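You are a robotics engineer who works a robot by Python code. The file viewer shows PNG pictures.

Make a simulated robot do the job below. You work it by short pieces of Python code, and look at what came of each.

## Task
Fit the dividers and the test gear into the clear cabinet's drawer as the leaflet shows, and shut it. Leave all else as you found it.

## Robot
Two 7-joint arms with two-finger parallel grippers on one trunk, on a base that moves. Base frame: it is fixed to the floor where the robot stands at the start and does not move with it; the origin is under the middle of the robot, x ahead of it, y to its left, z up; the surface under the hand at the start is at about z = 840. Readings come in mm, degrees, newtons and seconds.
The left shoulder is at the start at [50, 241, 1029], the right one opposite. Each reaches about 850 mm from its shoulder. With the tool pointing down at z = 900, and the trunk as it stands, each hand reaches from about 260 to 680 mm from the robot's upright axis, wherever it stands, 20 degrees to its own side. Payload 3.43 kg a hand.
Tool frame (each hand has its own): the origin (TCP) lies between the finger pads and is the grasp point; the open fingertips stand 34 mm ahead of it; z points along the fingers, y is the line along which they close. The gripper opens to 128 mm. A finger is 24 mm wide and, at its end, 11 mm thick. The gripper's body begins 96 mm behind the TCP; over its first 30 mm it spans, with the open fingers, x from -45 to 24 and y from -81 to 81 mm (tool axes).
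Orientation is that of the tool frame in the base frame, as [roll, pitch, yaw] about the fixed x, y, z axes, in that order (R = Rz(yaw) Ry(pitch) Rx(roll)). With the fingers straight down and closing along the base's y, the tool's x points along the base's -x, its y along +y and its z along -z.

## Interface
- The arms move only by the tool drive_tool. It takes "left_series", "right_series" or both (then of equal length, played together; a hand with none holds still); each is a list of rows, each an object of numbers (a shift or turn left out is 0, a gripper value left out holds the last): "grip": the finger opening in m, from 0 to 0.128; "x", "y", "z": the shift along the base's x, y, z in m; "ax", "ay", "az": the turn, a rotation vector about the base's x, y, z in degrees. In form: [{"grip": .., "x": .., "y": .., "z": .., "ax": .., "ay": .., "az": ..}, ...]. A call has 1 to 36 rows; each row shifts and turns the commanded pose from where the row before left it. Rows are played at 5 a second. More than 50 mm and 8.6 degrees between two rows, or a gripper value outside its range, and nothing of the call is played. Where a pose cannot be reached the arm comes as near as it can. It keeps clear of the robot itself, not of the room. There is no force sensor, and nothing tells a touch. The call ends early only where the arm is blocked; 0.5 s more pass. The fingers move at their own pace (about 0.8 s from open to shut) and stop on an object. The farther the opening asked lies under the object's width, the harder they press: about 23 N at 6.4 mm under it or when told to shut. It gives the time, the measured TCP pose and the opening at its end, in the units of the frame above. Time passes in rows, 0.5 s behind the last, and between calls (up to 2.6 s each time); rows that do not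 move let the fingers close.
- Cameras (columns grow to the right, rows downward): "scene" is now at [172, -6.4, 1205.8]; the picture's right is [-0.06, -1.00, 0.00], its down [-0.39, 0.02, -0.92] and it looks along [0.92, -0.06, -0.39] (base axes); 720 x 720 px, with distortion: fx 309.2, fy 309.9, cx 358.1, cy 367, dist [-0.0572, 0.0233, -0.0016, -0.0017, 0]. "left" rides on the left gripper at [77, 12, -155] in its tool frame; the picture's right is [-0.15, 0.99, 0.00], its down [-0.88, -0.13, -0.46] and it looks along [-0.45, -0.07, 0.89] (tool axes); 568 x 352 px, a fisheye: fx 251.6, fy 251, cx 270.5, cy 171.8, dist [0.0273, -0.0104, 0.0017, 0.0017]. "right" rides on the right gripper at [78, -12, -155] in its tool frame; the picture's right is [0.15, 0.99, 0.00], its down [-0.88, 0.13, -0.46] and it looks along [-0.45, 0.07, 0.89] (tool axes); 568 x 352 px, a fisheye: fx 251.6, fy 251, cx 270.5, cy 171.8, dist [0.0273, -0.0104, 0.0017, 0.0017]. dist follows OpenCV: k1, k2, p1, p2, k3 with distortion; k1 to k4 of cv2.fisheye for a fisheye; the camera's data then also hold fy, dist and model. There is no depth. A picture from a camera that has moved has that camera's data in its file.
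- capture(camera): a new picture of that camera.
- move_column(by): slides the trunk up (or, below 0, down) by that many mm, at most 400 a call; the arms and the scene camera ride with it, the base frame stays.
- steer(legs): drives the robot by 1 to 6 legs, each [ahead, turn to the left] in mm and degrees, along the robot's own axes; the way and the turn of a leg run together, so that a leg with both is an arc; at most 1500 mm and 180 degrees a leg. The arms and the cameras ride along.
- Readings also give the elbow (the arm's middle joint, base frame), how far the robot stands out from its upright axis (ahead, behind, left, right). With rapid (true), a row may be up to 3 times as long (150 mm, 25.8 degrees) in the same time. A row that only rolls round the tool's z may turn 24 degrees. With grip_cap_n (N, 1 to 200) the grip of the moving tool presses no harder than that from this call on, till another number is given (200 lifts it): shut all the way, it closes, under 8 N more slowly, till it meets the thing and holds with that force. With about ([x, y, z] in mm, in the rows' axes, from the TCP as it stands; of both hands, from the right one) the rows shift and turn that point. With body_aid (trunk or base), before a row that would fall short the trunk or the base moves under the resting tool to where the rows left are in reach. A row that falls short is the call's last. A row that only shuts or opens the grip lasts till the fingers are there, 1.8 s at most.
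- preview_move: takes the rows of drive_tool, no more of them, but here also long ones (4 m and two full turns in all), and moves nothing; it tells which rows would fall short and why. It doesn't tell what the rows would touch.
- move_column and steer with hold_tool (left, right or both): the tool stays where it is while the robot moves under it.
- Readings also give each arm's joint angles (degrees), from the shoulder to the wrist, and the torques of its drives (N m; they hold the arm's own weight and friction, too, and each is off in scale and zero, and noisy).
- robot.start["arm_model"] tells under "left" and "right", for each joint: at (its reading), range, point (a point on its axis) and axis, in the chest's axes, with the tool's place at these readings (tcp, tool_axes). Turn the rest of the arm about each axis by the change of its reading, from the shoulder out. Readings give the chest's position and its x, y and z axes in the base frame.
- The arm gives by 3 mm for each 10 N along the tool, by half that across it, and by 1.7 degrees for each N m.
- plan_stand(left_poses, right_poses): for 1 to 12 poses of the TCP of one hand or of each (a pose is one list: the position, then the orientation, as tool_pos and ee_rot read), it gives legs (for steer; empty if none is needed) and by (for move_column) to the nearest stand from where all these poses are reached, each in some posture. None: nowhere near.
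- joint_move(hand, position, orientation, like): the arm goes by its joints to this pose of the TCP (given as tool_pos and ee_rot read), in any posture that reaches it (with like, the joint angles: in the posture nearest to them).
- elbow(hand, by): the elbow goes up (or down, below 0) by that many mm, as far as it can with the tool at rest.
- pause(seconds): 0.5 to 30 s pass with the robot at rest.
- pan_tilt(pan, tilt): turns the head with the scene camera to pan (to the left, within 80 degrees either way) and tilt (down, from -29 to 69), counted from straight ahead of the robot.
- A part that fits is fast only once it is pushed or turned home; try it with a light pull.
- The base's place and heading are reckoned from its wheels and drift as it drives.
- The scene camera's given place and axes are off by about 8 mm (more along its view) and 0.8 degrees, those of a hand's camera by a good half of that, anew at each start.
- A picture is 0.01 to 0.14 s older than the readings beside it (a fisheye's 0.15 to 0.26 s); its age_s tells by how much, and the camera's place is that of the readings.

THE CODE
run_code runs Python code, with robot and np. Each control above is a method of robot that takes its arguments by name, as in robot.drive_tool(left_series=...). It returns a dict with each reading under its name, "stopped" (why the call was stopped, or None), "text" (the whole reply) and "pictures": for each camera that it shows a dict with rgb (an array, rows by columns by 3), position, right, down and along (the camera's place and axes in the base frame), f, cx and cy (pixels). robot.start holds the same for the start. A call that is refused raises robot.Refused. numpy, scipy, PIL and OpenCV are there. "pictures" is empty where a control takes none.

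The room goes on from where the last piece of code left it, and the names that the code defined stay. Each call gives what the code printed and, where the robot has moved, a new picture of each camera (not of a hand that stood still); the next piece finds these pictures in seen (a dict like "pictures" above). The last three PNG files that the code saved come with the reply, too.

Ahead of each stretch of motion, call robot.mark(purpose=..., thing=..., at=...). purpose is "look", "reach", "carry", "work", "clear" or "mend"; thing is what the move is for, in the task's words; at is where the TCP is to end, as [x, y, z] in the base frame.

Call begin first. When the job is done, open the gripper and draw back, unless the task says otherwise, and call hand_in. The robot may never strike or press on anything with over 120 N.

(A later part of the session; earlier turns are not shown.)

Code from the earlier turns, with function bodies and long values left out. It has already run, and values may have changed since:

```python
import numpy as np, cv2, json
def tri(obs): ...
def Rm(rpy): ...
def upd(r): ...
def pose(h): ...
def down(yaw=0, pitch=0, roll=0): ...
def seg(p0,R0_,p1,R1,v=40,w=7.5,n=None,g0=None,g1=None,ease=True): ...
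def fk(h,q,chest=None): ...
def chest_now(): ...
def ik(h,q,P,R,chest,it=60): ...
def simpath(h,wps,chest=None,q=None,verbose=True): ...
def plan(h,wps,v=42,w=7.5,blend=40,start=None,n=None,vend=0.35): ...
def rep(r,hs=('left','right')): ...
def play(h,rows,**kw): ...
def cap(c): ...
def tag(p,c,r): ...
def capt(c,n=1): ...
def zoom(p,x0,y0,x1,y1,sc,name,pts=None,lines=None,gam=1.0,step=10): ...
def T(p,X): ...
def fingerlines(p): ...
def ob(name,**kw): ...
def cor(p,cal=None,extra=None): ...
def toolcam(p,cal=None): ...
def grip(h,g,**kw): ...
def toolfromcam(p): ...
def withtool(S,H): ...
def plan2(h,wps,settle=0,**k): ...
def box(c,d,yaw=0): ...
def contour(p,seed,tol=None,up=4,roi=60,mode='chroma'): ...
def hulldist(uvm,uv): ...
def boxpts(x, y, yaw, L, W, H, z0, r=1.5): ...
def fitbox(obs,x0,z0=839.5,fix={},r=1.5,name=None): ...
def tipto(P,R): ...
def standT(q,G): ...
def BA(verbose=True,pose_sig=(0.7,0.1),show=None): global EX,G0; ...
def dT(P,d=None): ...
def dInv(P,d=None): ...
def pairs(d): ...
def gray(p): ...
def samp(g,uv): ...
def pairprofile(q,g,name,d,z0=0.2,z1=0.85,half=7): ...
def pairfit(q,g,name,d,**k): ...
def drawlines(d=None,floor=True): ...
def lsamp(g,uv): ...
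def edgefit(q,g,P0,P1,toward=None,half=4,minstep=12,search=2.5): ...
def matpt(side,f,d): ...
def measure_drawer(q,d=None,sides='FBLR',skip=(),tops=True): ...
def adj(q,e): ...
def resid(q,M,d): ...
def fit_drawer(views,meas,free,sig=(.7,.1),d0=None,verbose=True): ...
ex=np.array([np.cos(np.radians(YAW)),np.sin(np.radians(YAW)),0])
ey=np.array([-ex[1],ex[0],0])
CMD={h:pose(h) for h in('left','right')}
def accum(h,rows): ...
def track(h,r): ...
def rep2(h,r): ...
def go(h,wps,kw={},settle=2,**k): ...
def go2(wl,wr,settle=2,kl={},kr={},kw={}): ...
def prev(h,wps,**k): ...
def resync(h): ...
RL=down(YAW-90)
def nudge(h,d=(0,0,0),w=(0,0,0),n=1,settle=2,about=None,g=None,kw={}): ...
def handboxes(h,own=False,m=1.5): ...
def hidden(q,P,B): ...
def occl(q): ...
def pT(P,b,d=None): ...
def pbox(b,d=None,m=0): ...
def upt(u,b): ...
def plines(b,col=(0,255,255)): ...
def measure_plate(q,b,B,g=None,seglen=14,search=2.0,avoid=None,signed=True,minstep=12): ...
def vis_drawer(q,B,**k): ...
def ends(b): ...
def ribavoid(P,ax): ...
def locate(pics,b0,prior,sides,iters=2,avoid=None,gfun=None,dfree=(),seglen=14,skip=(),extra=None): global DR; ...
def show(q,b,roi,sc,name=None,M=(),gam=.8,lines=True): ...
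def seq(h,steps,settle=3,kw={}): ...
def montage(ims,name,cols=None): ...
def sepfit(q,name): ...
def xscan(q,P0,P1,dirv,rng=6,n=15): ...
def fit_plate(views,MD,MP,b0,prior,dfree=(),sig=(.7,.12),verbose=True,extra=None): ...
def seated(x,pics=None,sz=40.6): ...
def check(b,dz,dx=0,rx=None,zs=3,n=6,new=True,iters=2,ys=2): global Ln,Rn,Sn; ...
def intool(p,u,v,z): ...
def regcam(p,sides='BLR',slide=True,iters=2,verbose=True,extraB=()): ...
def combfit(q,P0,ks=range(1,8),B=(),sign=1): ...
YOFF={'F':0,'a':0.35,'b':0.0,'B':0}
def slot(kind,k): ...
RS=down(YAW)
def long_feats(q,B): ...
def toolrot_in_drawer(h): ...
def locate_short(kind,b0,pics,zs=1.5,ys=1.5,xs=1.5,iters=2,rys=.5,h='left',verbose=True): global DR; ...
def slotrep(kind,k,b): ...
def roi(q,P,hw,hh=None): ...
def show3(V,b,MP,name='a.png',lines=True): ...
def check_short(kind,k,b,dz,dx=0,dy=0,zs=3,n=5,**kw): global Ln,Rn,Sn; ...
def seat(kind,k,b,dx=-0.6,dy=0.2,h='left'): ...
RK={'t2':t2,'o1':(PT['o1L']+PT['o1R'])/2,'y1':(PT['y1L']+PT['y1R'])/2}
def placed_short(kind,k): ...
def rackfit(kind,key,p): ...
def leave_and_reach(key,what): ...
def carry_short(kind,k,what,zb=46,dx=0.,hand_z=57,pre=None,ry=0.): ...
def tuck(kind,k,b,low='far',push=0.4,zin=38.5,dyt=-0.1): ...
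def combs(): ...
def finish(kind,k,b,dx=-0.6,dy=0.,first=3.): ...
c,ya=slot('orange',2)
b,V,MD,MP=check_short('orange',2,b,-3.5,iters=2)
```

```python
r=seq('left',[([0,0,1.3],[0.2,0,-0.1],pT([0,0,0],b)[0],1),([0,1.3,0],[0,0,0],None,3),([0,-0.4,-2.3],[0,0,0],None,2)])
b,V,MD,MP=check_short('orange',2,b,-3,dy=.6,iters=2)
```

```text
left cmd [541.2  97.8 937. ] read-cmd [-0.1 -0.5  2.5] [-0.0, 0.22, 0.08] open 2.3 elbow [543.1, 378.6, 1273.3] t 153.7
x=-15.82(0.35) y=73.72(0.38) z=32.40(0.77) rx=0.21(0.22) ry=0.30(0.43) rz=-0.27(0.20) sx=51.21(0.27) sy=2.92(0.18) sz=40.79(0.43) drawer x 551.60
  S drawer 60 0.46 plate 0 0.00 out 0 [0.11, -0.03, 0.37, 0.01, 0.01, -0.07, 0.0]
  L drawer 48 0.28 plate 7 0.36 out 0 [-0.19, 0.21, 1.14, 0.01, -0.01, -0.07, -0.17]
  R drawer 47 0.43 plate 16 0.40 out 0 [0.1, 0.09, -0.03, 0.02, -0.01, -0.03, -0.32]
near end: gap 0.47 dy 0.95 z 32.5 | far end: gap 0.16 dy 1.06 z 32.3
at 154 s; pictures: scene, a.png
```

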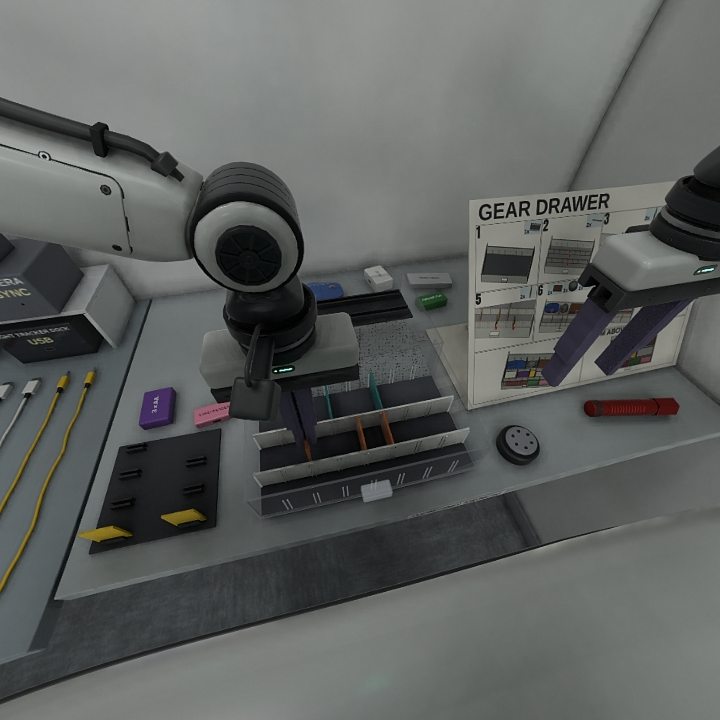

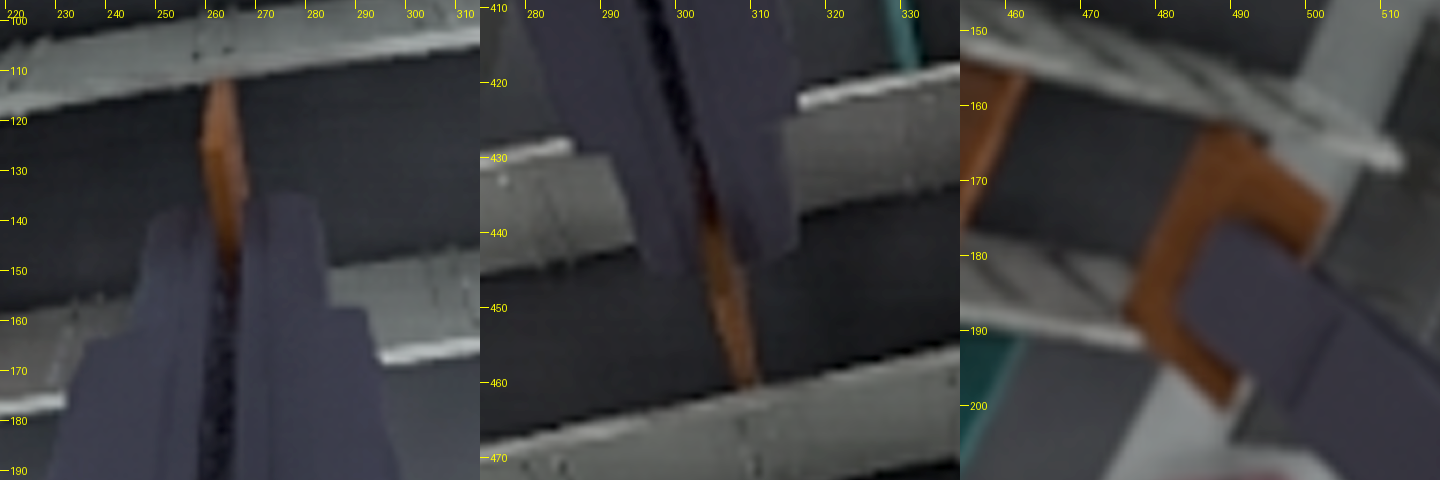

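```python
b,V,MD,MP=finish('orange',2,b,dx=-.3,dy=-.6)
```

```text
left cmd [541.   97.2 934. ] read-cmd [-0.5 -1.4  0.6] [0.1, 0.21, 0.08] open 2.3 elbow [541.7, 375.4, 1272.7] t 154.4
left cmd [540.9  97.2 902.1] read-cmd [-0.3  0.2  2.7] [0.08, 0.01, 0.38] open 2.3 elbow [547.7, 372.1, 1260.6] t 155.9
x=-17.11(0.44) y=73.38(0.35) z=-0.16(0.84) rx=0.21(0.24) ry=0.21(0.46) rz=0.02(0.20) sx=51.32(0.30) sy=2.95(0.20) sz=40.79(0.47) drawer x 552.19
  S drawer 46 0.37 plate 0 0.00 out 0 [0.27, 0.11, 0.11, -0.02, -0.03, -0.04, 0.0]
  L drawer 45 0.33 plate 1 0.43 out 0 [-0.46, 0.52, 1.38, 0.05, 0.01, 0.04, -0.08]
  R drawer 46 0.34 plate 10 0.46 out 0 [0.22, 0.07, -0.11, 0.0, -0.07, -0.09, -0.19]
near end: gap -0.88 dy 0.48 z -0.1 | far end: gap 1.40 dy 0.85 z -0.3
at 156 s; pictures: scene, left, a.png
```

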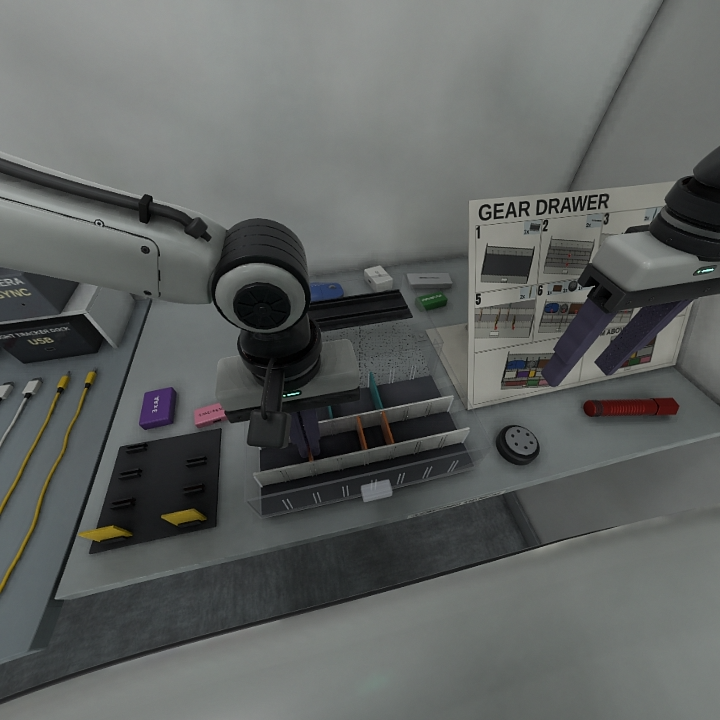

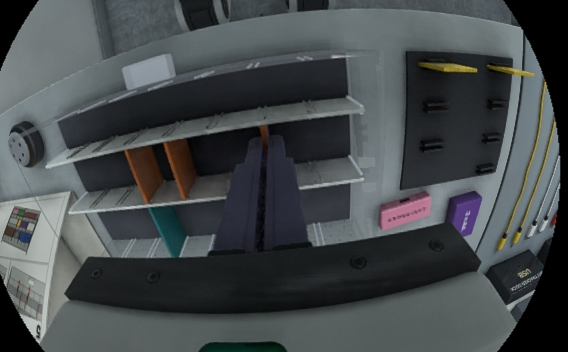

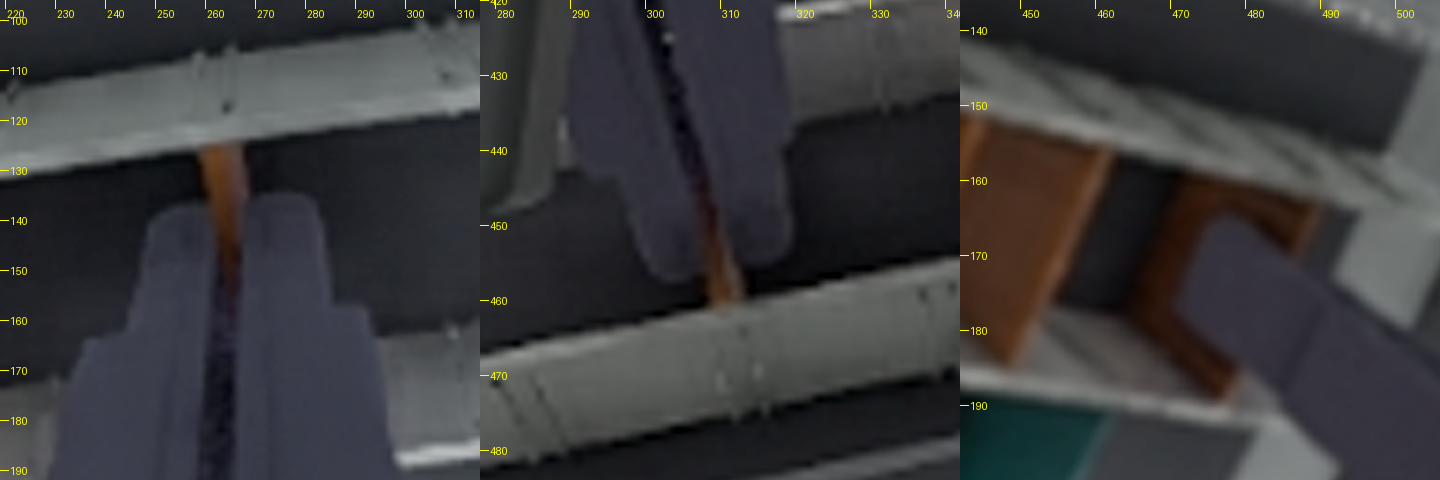

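```python
placed_short('orange',2)
Pg=np.r_[RK['y2'][:2],899.];c,ya=slot('yellow',6);Pt=dT([c[0],c[1],56])[0]
prev('left',[(CMD['left'][0]+[0,0,70],RS),(Pg+[0,0,50],RL),(Pg,RL),(Pg+[0,0,80],RL),(Pt+[0,0,80],RS),(Pt,RS)],v=48,w=8.3)
r=leave_and_reach('y2','first yellow divider')
Ln=capt('left',4);top,mid=rackfit('yellow','y2',Ln)
```

```text
29 every row is in reach
left opening 14.9 [540.2, 96.4, 901.4] None
left cmd [498.8 350.1 899. ] read-cmd [-1.2 -1.  -1.8] [-0.1, 0.01, 0.02] open 20.0 elbow [395.9, 627.7, 1167.6] t 160.6
in tool: top centre [ 1.5  0.9 14.4] at pads [ 1.5  0.9 23.2] 20
at 161 s; pictures: scene, left, a.png
```

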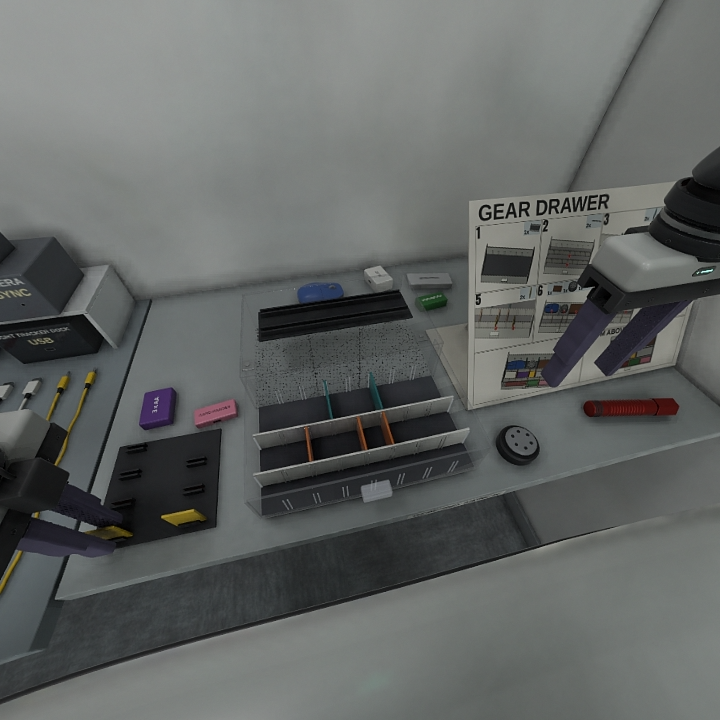

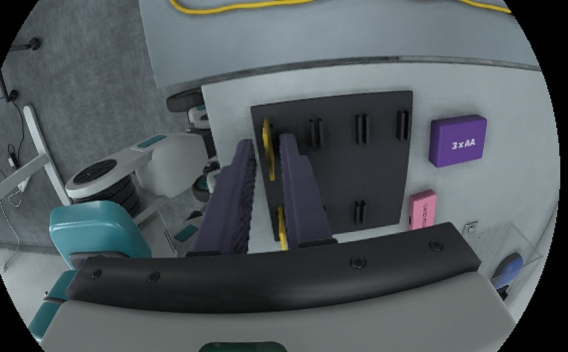

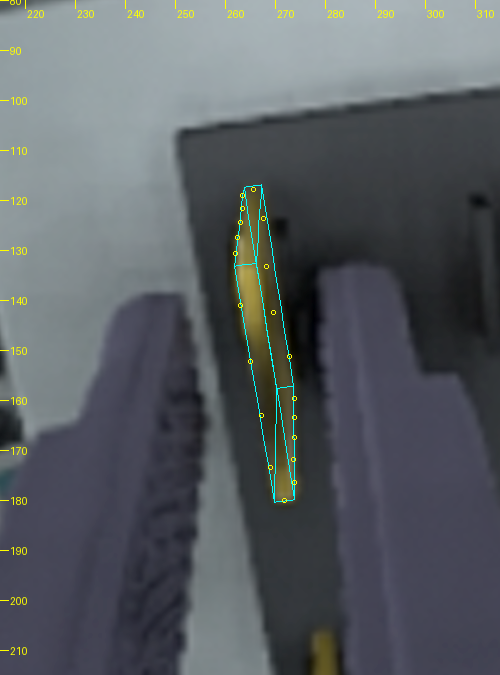

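```python
import inspect
b,V,MD,MP=carry_short('yellow',6,'first yellow divider, to slot 6 of the front row',zb=46,dx=+2.5,hand_z=55.3,pre=0.9*ex+1.5*ey)
combs()
```

```text
left cmd [499.7 351.6 899. ] read-cmd [-1.3 -1.4 -0.6] [-0.1, 0.01, 0.12] open 2.2 elbow [394.3, 632.1, 1167.2] t 161.3
left cmd [486.9 -45.8 950.8] read-cmd [-2.8 -2.2 -1.3] [-0.11, -0.19, 0.02] open 2.2 elbow [514.0, 235.8, 1279.3] t 165.4
x=-62.66(0.28) y=-73.27(0.17) z=45.71(0.81) rx=-0.19(0.22) ry=-0.39(0.43) rz=0.02(0.20) sx=37.31(0.28) sy=2.97(0.18) sz=40.80(0.50) drawer x 552.20
  S drawer 55 0.52 plate 6 0.43 out 0 [0.46, -0.04, 0.27, 0.02, -0.01, -0.07, -0.03]
  L drawer 41 0.34 plate 6 0.23 out 0 [-0.83, 0.64, 1.1, 0.18, 0.01, -0.05, -0.08]
  R drawer 24 0.31 plate 11 0.75 out 0 [0.43, 0.39, -0.06, 0.04, -0.03, -0.03, 0.23]
near end: gap 1.68 dy -0.74 z 45.6 | far end: gap -0.88 dy -1.07 z 45.8
cam y [-137.3  -59.2  248. ] 
 b [(3.0, 0.3, 8.5, 0.83)] 
 a [(1.0, 2.0, 18.7, 0.71), (2.0, 1.35, 18.6, 0.85), (3.0, 1.25, 11.9, 0.84), (4.0, 0.6, 18.8, 0.84), (5.0, 0.4, 18.2, 0.95)]
at 165 s; pictures: scene, left, a.png
```

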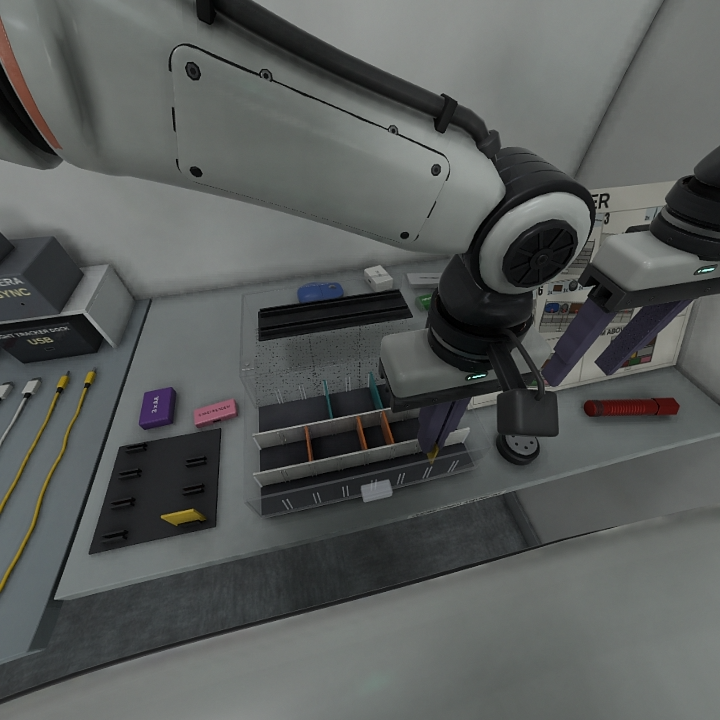

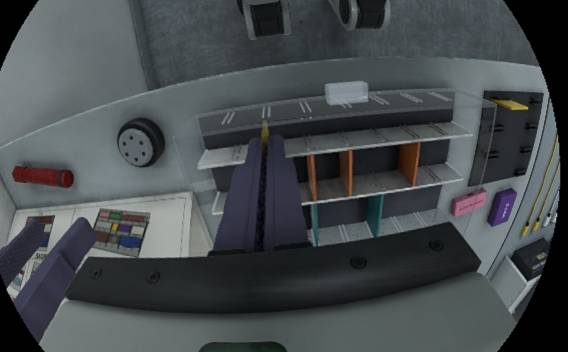

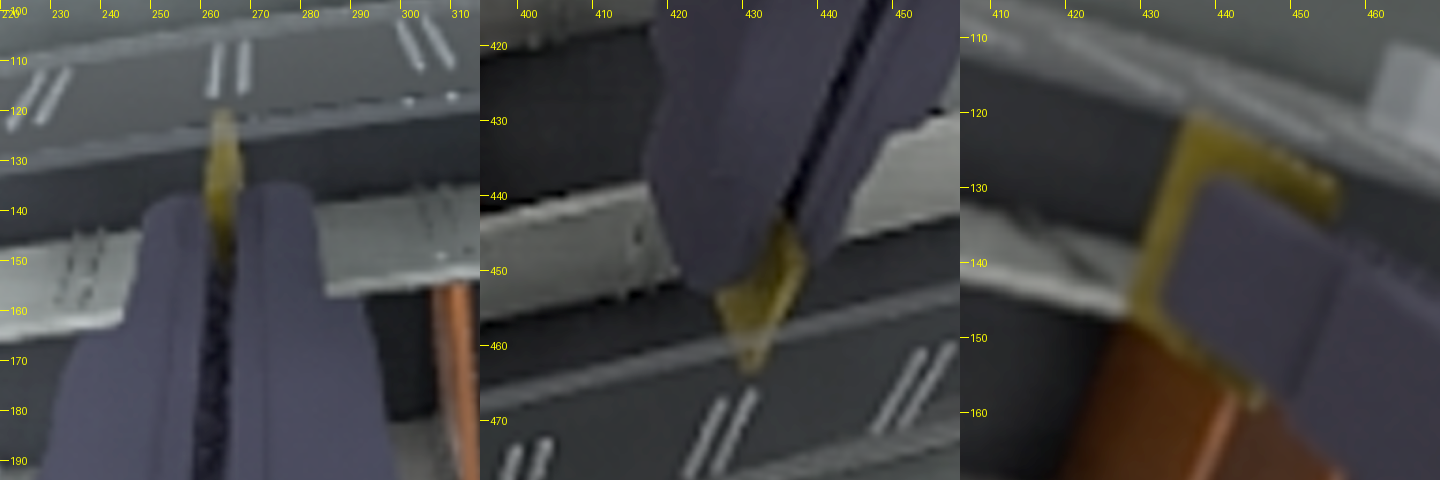

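```python
robot.mark(purpose='work',thing='first yellow divider, into slot 6',at=(CMD['left'][0]+[0,0,-46]).tolist())
r=seq('left',[([-1.8,0.9,-1.5],[0,0.3,0.3],pT([0,0,0],b)[0],1),([0.2,0,-6.6],[0,0,0],None,2)])
b,V,MD,MP=check_short('yellow',6,b,-8.1,dx=-1.6,dy=0.9,iters=3,n=6)
```

```text
left cmd [485.6 -44.8 942.7] read-cmd [-2.4 -2.2 -1.3] [-0.1, 0.01, -0.28] open 2.2 elbow [516.4, 235.9, 1271.3] t 166.7
x=-63.14(0.30) y=-73.01(0.18) z=37.91(0.89) rx=-0.22(0.22) ry=-0.34(0.43) rz=0.02(0.20) sx=37.22(0.27) sy=2.94(0.18) sz=40.80(0.50) drawer x 551.64
  S drawer 57 0.57 plate 6 0.19 out 0 [0.22, -0.05, 0.28, 0.01, 0.03, -0.08, 0.11]
  L drawer 41 0.39 plate 6 0.30 out 0 [-0.15, 0.88, 0.92, 0.23, -0.04, -0.11, -0.19]
  R drawer 21 0.34 plate 12 0.57 out 2 [-0.01, 0.26, 0.05, 0.04, -0.03, -0.0, 0.01]
near end: gap 1.25 dy -0.47 z 37.8 | far end: gap -0.36 dy -0.81 z 38.0
at 167 s; pictures: scene, left, a.png
```

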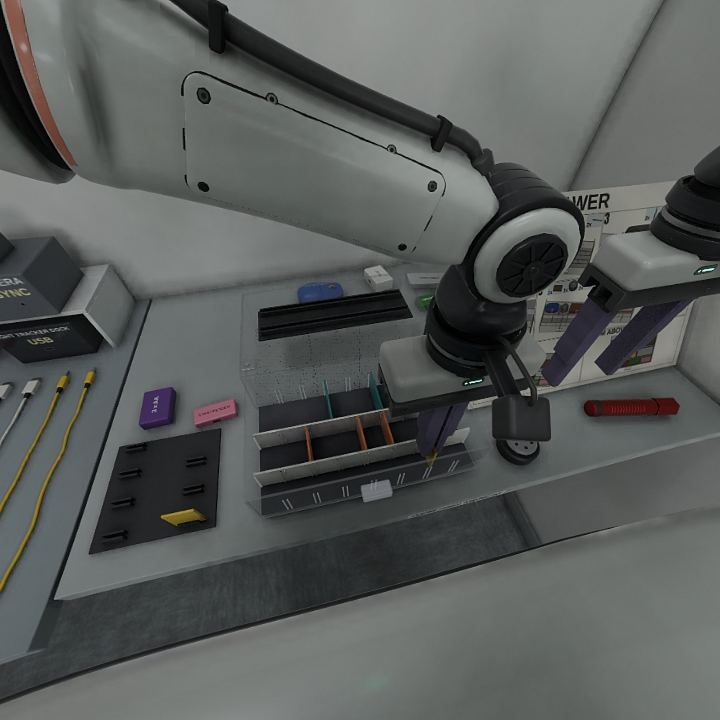

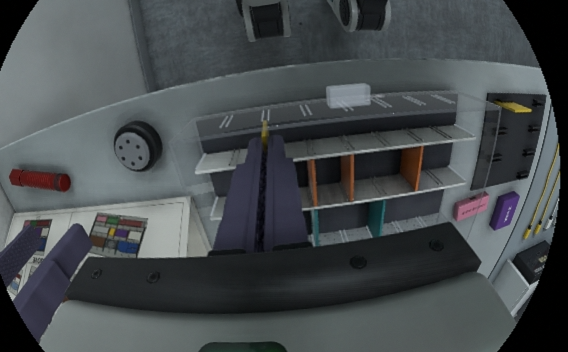

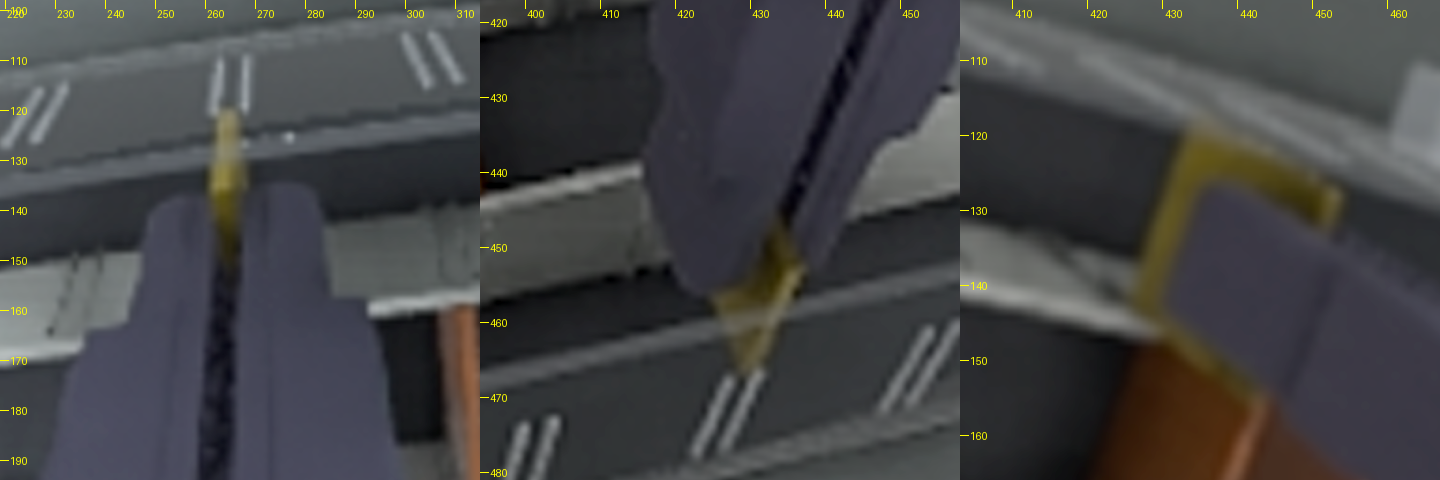

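```python
r=seq('left',[([-0.1,0.7,-0.8],[0,0,0.3],pT([0,0,0],b)[0],1),([0,0,-5.2],[0,0,0],None,3)])
b,V,MD,MP=check_short('yellow',6,b,-6,dx=-0.1,dy=0.7,iters=3,n=6)
```

```text
left cmd [485.6 -44.1 936.7] read-cmd [-1.  -1.1  3.4] [-0.21, -0.29, -0.08] open 2.2 elbow [515.9, 238.5, 1273.2] t 168.2
x=-62.79(0.32) y=-71.74(0.18) z=35.81(0.91) rx=-0.28(0.22) ry=-0.53(0.44) rz=0.52(0.20) sx=37.24(0.28) sy=2.95(0.18) sz=40.80(0.50) drawer x 551.71
  S drawer 54 0.47 plate 6 0.23 out 0 [0.21, 0.01, 0.25, 0.01, 0.02, -0.08, 0.13]
  L drawer 41 0.37 plate 6 0.13 out 0 [-0.24, 0.16, 0.4, 0.14, -0.02, -0.14, -0.17]
  R drawer 19 0.20 plate 11 0.71 out 1 [0.05, 0.14, 0.09, 0.03, -0.02, 0.02, -0.04]
near end: gap 1.59 dy 0.63 z 35.6 | far end: gap -0.72 dy 0.62 z 36.0
at 168 s; pictures: scene, a.png
```

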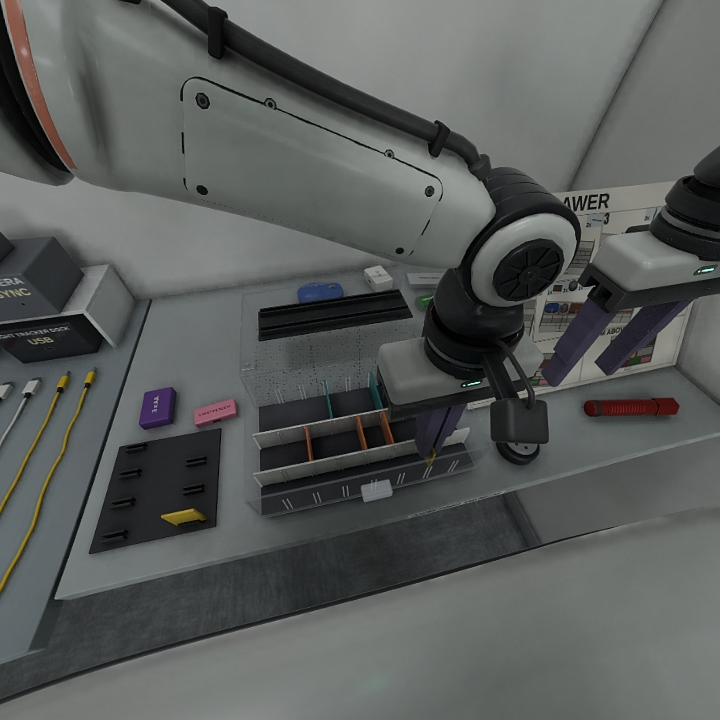

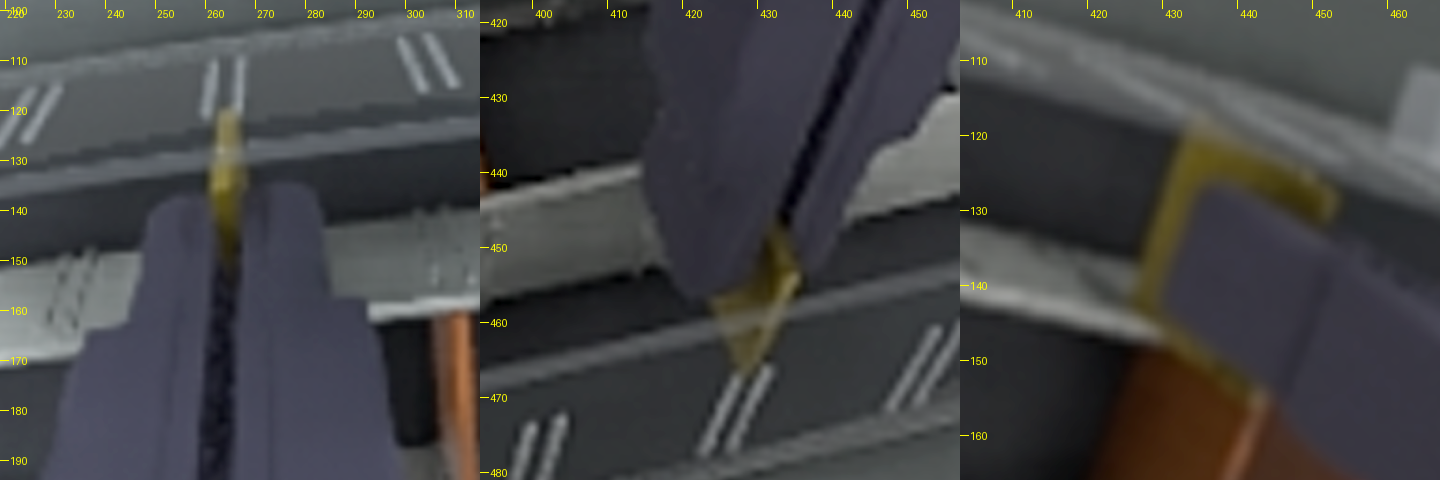

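```python
r=seq('left',[([0,0,2.2],[0,0,0],None,1),([0,-1.5,0],[0,0,0],None,3),([0,0,-2.3],[0,0,0],None,2)])
b,V,MD,MP=check_short('yellow',6,b,-1,dx=0,dy=-0.6,iters=3,n=6)
```

```text
left cmd [485.5 -45.6 936.6] read-cmd [-1.2 -0.3  0. ] [0.0, 0.1, -0.08] open 2.2 elbow [519.0, 239.2, 1271.4] t 170.1
x=-62.59(0.33) y=-72.69(0.18) z=33.15(0.92) rx=-0.16(0.23) ry=-0.52(0.44) rz=0.51(0.20) sx=37.21(0.28) sy=2.95(0.18) sz=40.80(0.50) drawer x 551.57
  S drawer 55 0.58 plate 6 0.29 out 0 [0.12, -0.04, 0.35, 0.01, 0.02, -0.06, 0.13]
  L drawer 35 0.50 plate 6 0.34 out 0 [-0.07, 0.61, 0.85, 0.16, -0.04, -0.07, -0.17]
  R drawer 21 0.29 plate 11 1.05 out 2 [0.0, 0.33, 0.06, 0.06, -0.01, 0.0, -0.01]
near end: gap 1.81 dy -0.32 z 33.0 | far end: gap -0.90 dy -0.34 z 33.3
at 170 s; pictures: scene, left, a.png
```

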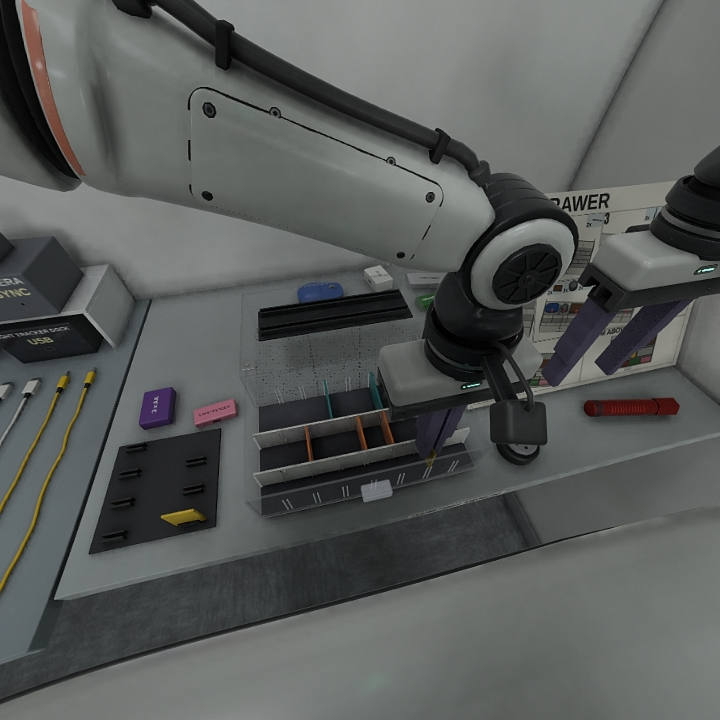

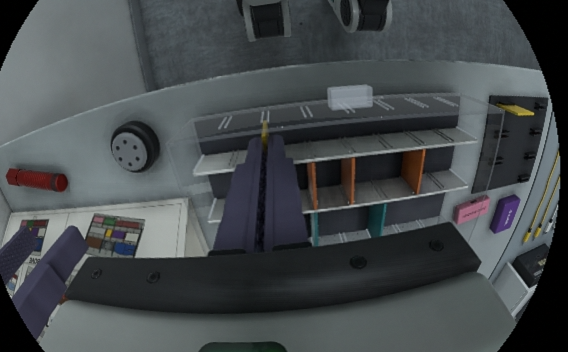

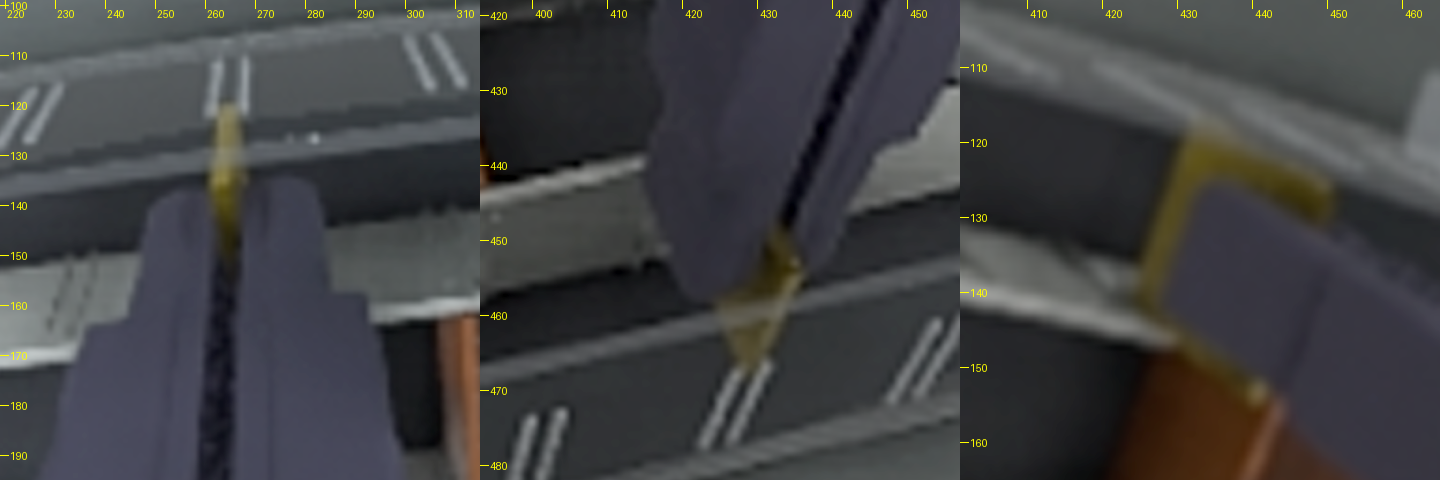

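```python
b,V,MD,MP=finish('yellow',6,b,dx=-0.8,dy=0.4)
```

```text
left cmd [485.1 -45.2 933.6] read-cmd [-0.5 -0.5  0.9] [0.0, 0.1, -0.08] open 2.2 elbow [516.5, 236.8, 1268.4] t 170.8
left cmd [484.7 -45.2 900.9] read-cmd [-1.  -1.9  2.9] [-0.31, -0.19, -0.17] open 2.2 elbow [526.9, 231.5, 1248.0] t 172.3
x=-63.56(0.43) y=-72.74(0.23) z=1.42(2.93) rx=-0.34(0.22) ry=-0.30(0.45) rz=0.43(0.20) sx=37.17(0.30) sy=2.92(0.19) sz=40.80(0.50) drawer x 550.68
  S drawer 52 0.42 plate 5 0.37 out 0 [0.02, -0.06, 0.27, 0.03, 0.04, -0.1, 0.11]
  L drawer 31 0.64 plate 6 0.20 out 0 [0.18, 1.11, 0.62, 0.17, -0.04, -0.1, -0.24]
  R drawer 16 0.38 plate 1 0.43 out 0 [-0.12, 0.18, 0.27, 0.06, -0.03, 0.04, -0.08]
near end: gap 0.85 dy -0.34 z 1.3 | far end: gap 0.08 dy -0.41 z 1.5
at 172 s; pictures: scene, left, a.png
```

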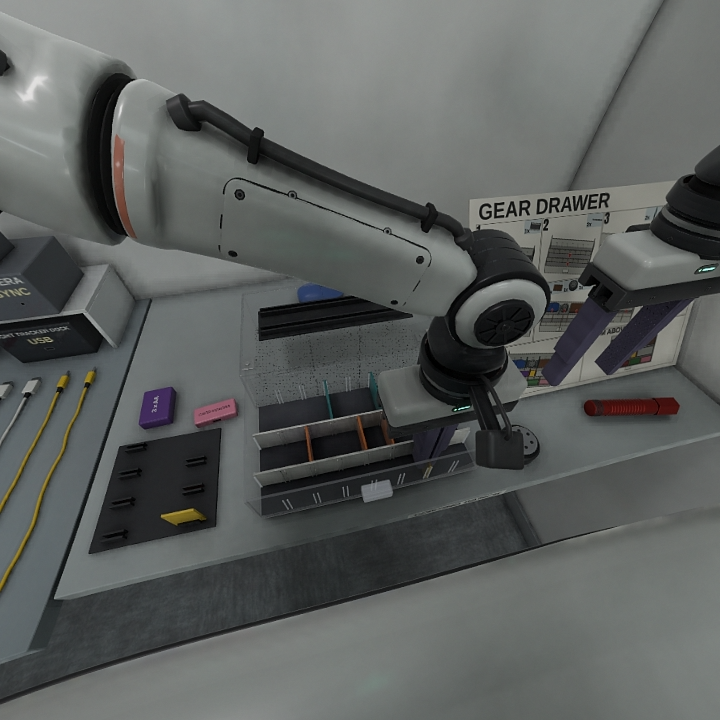

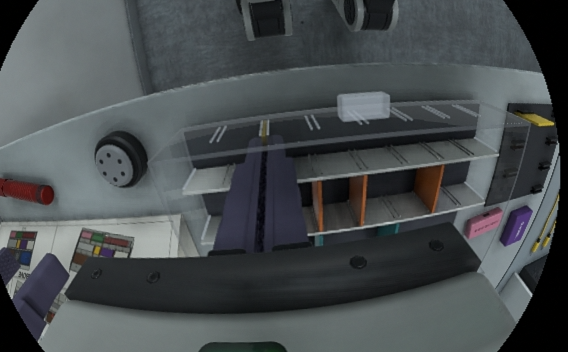

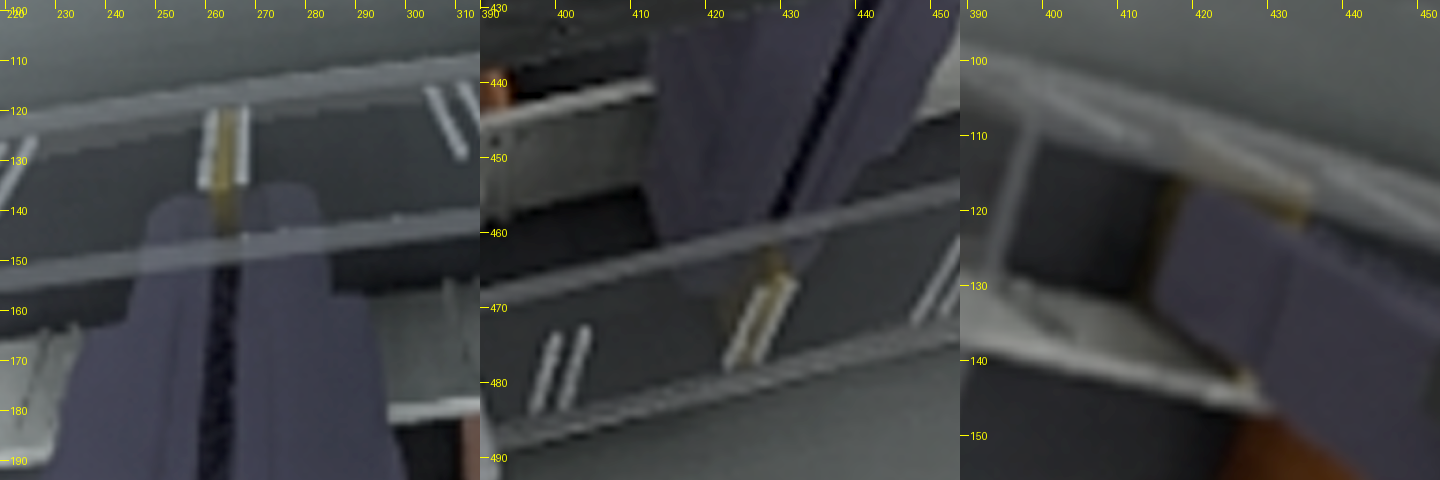

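```python
placed_short('yellow',6)
r=leave_and_reach('y1','second yellow divider')
Ln=capt('left',5); top,mid=rackfit('yellow','y1',Ln)
```

```text
left opening 15.1 [483.1, -46.3, 901.8] None
left cmd [494.4 261.5 899. ] read-cmd [-1.7 -2.1 -0.8] [0.02, 0.3, 0.02] open 19.8 elbow [492.6, 553.9, 1177.8] t 177.1
in tool: top centre [ 1.4  0.7 15.1] at pads [ 1.4  0.8 23.9] 20
at 177 s; pictures: scene, left, a.png
```

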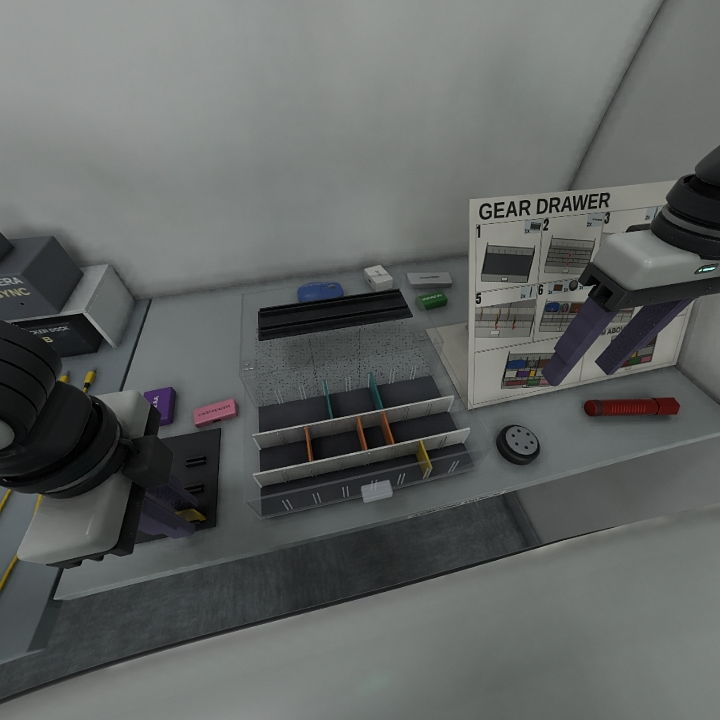

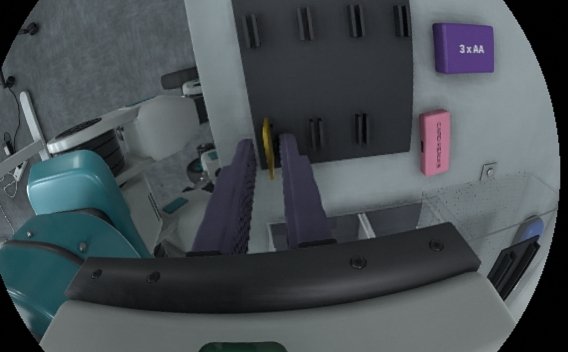

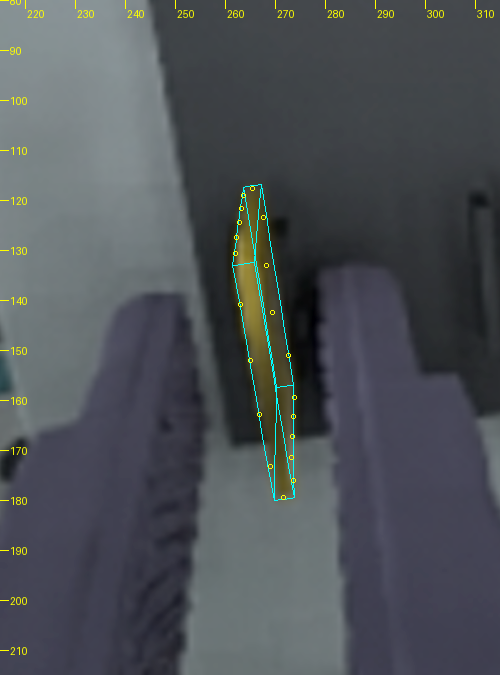

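```python
b,V,MD,MP=carry_short('yellow',4,'second yellow divider, to slot 4 of the front row',zb=46,dx=+2.5,hand_z=55.9,pre=0.8*ex+1.4*ey)
combs()
```

```text
left cmd [495.3 262.8 899. ] read-cmd [-0.9 -2.  -0.3] [0.02, 0.3, 0.02] open 1.9 elbow [494.1, 557.3, 1177.6] t 178.0
left cmd [489.3  26.7 951.4] read-cmd [-0.8 -0.5  1.7] [-0.19, 0.21, -0.18] open 1.9 elbow [531.1, 307.1, 1285.7] t 181.9
x=-63.21(0.30) y=-0.65(0.19) z=47.94(0.75) rx=-0.28(0.23) ry=-0.25(0.44) rz=-0.16(0.20) sx=37.29(0.28) sy=2.96(0.19) sz=40.80(0.50) drawer x 550.98
  S drawer 25 0.40 plate 0 0.00 out 0 [0.06, -0.05, 0.22, 0.01, 0.0, -0.03, 0.0]
  L drawer 42 0.44 plate 6 0.23 out 0 [0.04, 0.79, 0.92, 0.11, -0.06, -0.0, -0.1]
  R drawer 38 0.25 plate 12 0.46 out 0 [-0.06, -0.04, -0.05, -0.0, -0.02, -0.03, 0.12]
near end: gap 1.15 dy -0.59 z 47.9 | far end: gap -0.32 dy -1.05 z 48.0
cam y [-136.5   14.1  251.8] 
 b [(1.0, 0.35, 9.1, 0.68), (7.0, -1.5, 6.5, 0.43)] 
 a [(1.0, 1.15, 18.4, 0.89), (2.0, 0.75, 19.1, 0.88), (3.0, 0.45, 15.7, 0.77), (7.0, -0.4, 12.3, 0.71)]
at 182 s; pictures: scene, left, a.png
```

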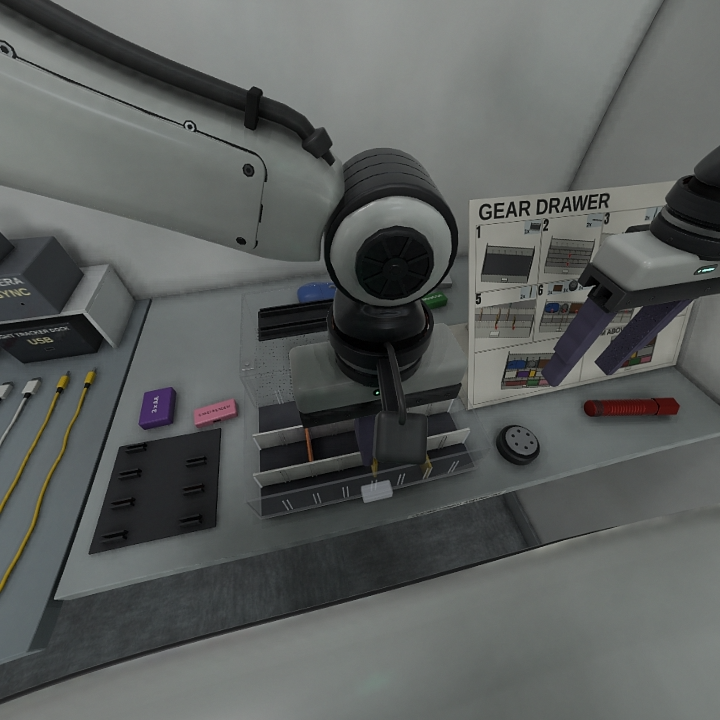

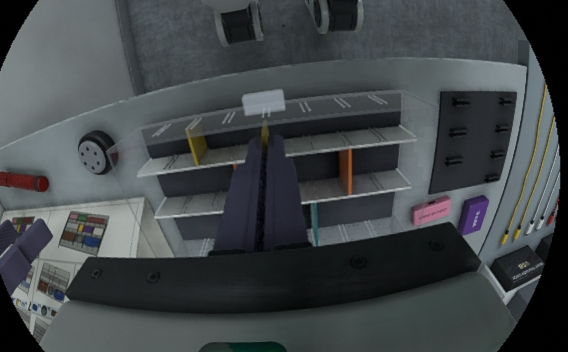

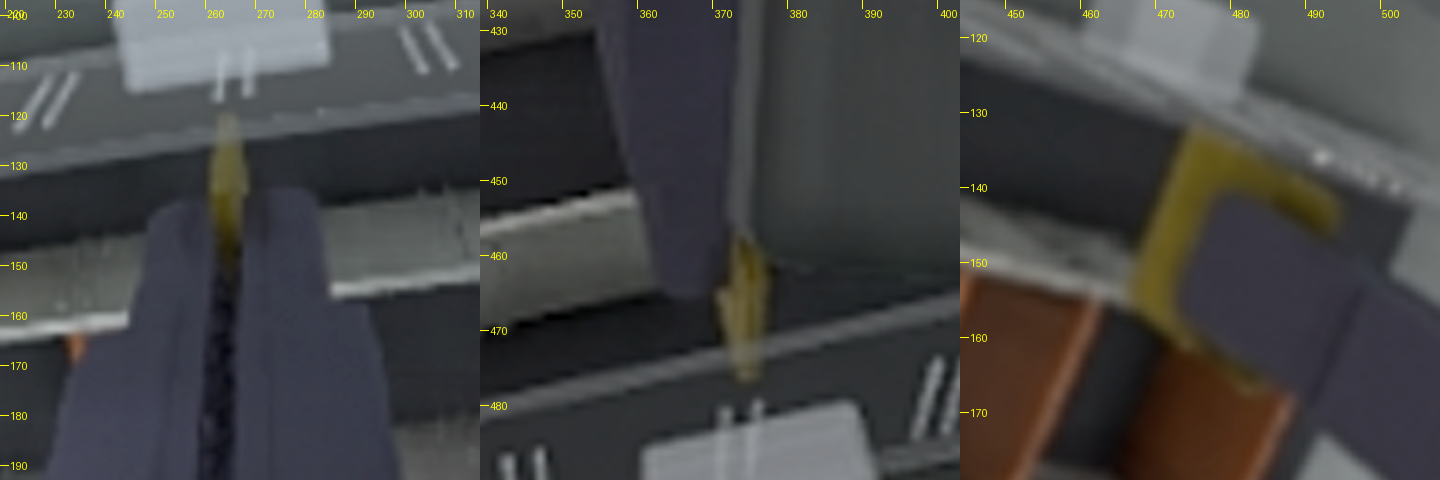

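```python
robot.mark(purpose='work',thing='second yellow divider, into slot 4',at=(CMD['left'][0]+[0,0,-48]).tolist())
r=seq('left',[([-0.9,0.5,-2.5],[0,0.2,0.6],pT([0,0,0],b)[0],1),([0,0,-7.0],[0,0,0],None,2)])
b,V,MD,MP=check_short('yellow',4,b,-9.5,dx=-0.5,dy=0.5,iters=3,n=6)
```

```text
left cmd [488.6  27.3 941.9] read-cmd [ 0.3 -1.4  2.3] [-0.4, 0.02, -0.07] open 1.9 elbow [531.5, 305.3, 1284.0] t 183.2
x=-62.46(0.32) y=-0.05(0.18) z=39.93(0.80) rx=-0.43(0.22) ry=-0.46(0.45) rz=0.53(0.20) sx=37.22(0.28) sy=2.96(0.19) sz=40.82(0.49) drawer x 551.28
  S drawer 22 0.50 plate 0 0.00 out 0 [0.12, -0.04, 0.3, 0.0, -0.04, -0.02, 0.0]
  L drawer 43 0.40 plate 7 0.22 out 0 [-0.28, 0.07, 0.47, 0.01, -0.01, -0.03, -0.11]
  R drawer 36 0.25 plate 12 0.82 out 0 [0.15, -0.02, -0.02, -0.01, -0.03, -0.05, 0.06]
near end: gap 1.94 dy -0.22 z 39.8 | far end: gap -1.04 dy -0.23 z 40.1
at 183 s; pictures: scene, left, a.png
```

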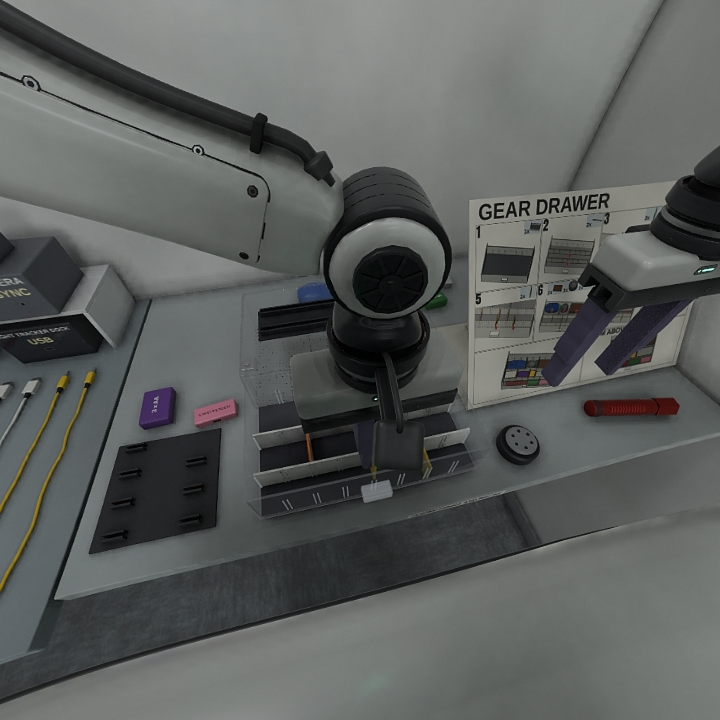

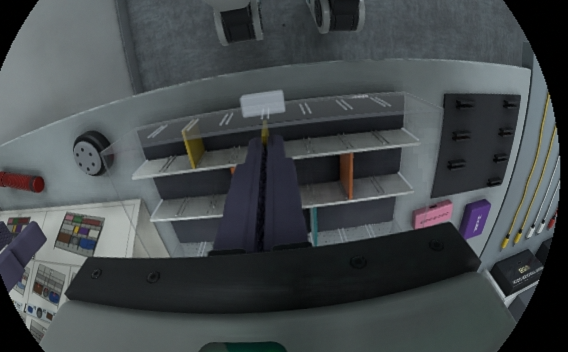

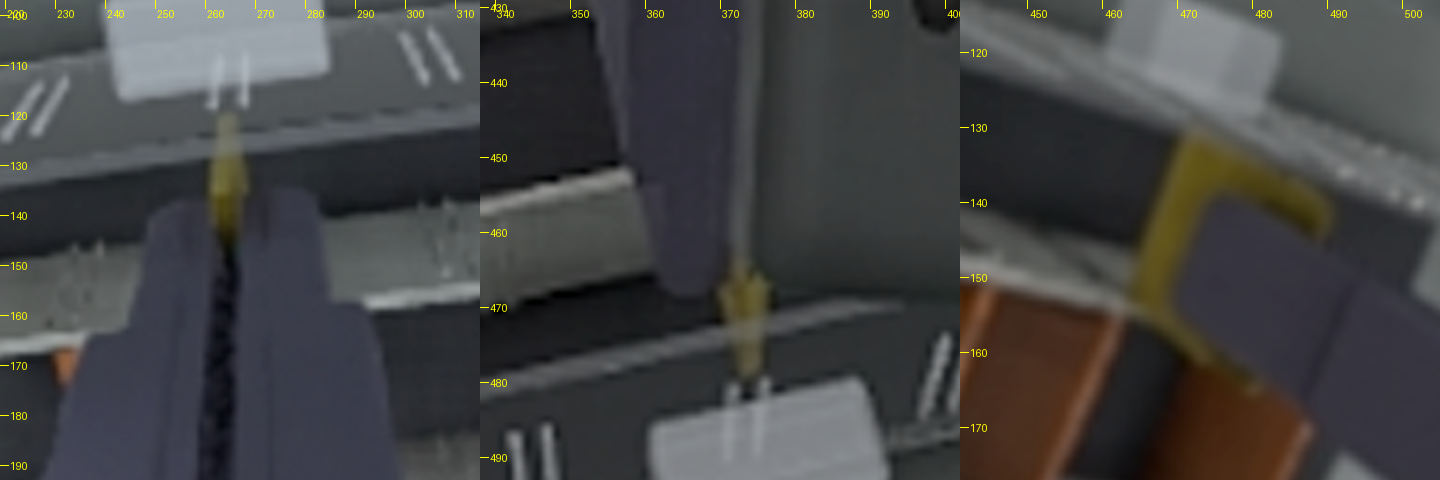

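```python
r=seq('left',[([-1.6,0,0],[0,0,0],None,1),([0,0,-6.5],[0,0,0],None,3)])
b,V,MD,MP=check_short('yellow',4,b,-6,dx=-0.5,dy=0,iters=3,n=6)
```

```text
left cmd [487.   27.3 935.4] read-cmd [-0.8 -0.1  0.8] [-0.4, 0.02, -0.07] open 1.9 elbow [533.5, 305.4, 1280.8] t 184.7
x=-62.85(0.34) y=0.41(0.18) z=32.13(0.83) rx=-0.49(0.23) ry=-0.63(0.46) rz=0.53(0.20) sx=37.17(0.28) sy=2.97(0.19) sz=40.80(0.50) drawer x 550.15
  S drawer 21 0.60 plate 0 0.00 out 0 [-0.0, -0.07, 0.31, -0.0, -0.02, -0.01, 0.0]
  L drawer 38 0.54 plate 6 0.14 out 0 [-0.08, 0.44, 1.38, 0.04, -0.04, 0.0, -0.06]
  R drawer 36 0.27 plate 12 0.62 out 1 [0.11, 0.1, -0.01, 0.02, -0.01, -0.02, -0.03]
near end: gap 1.57 dy 0.24 z 31.9 | far end: gap -0.62 dy 0.24 z 32.3
at 185 s; pictures: scene, left, a.png
```

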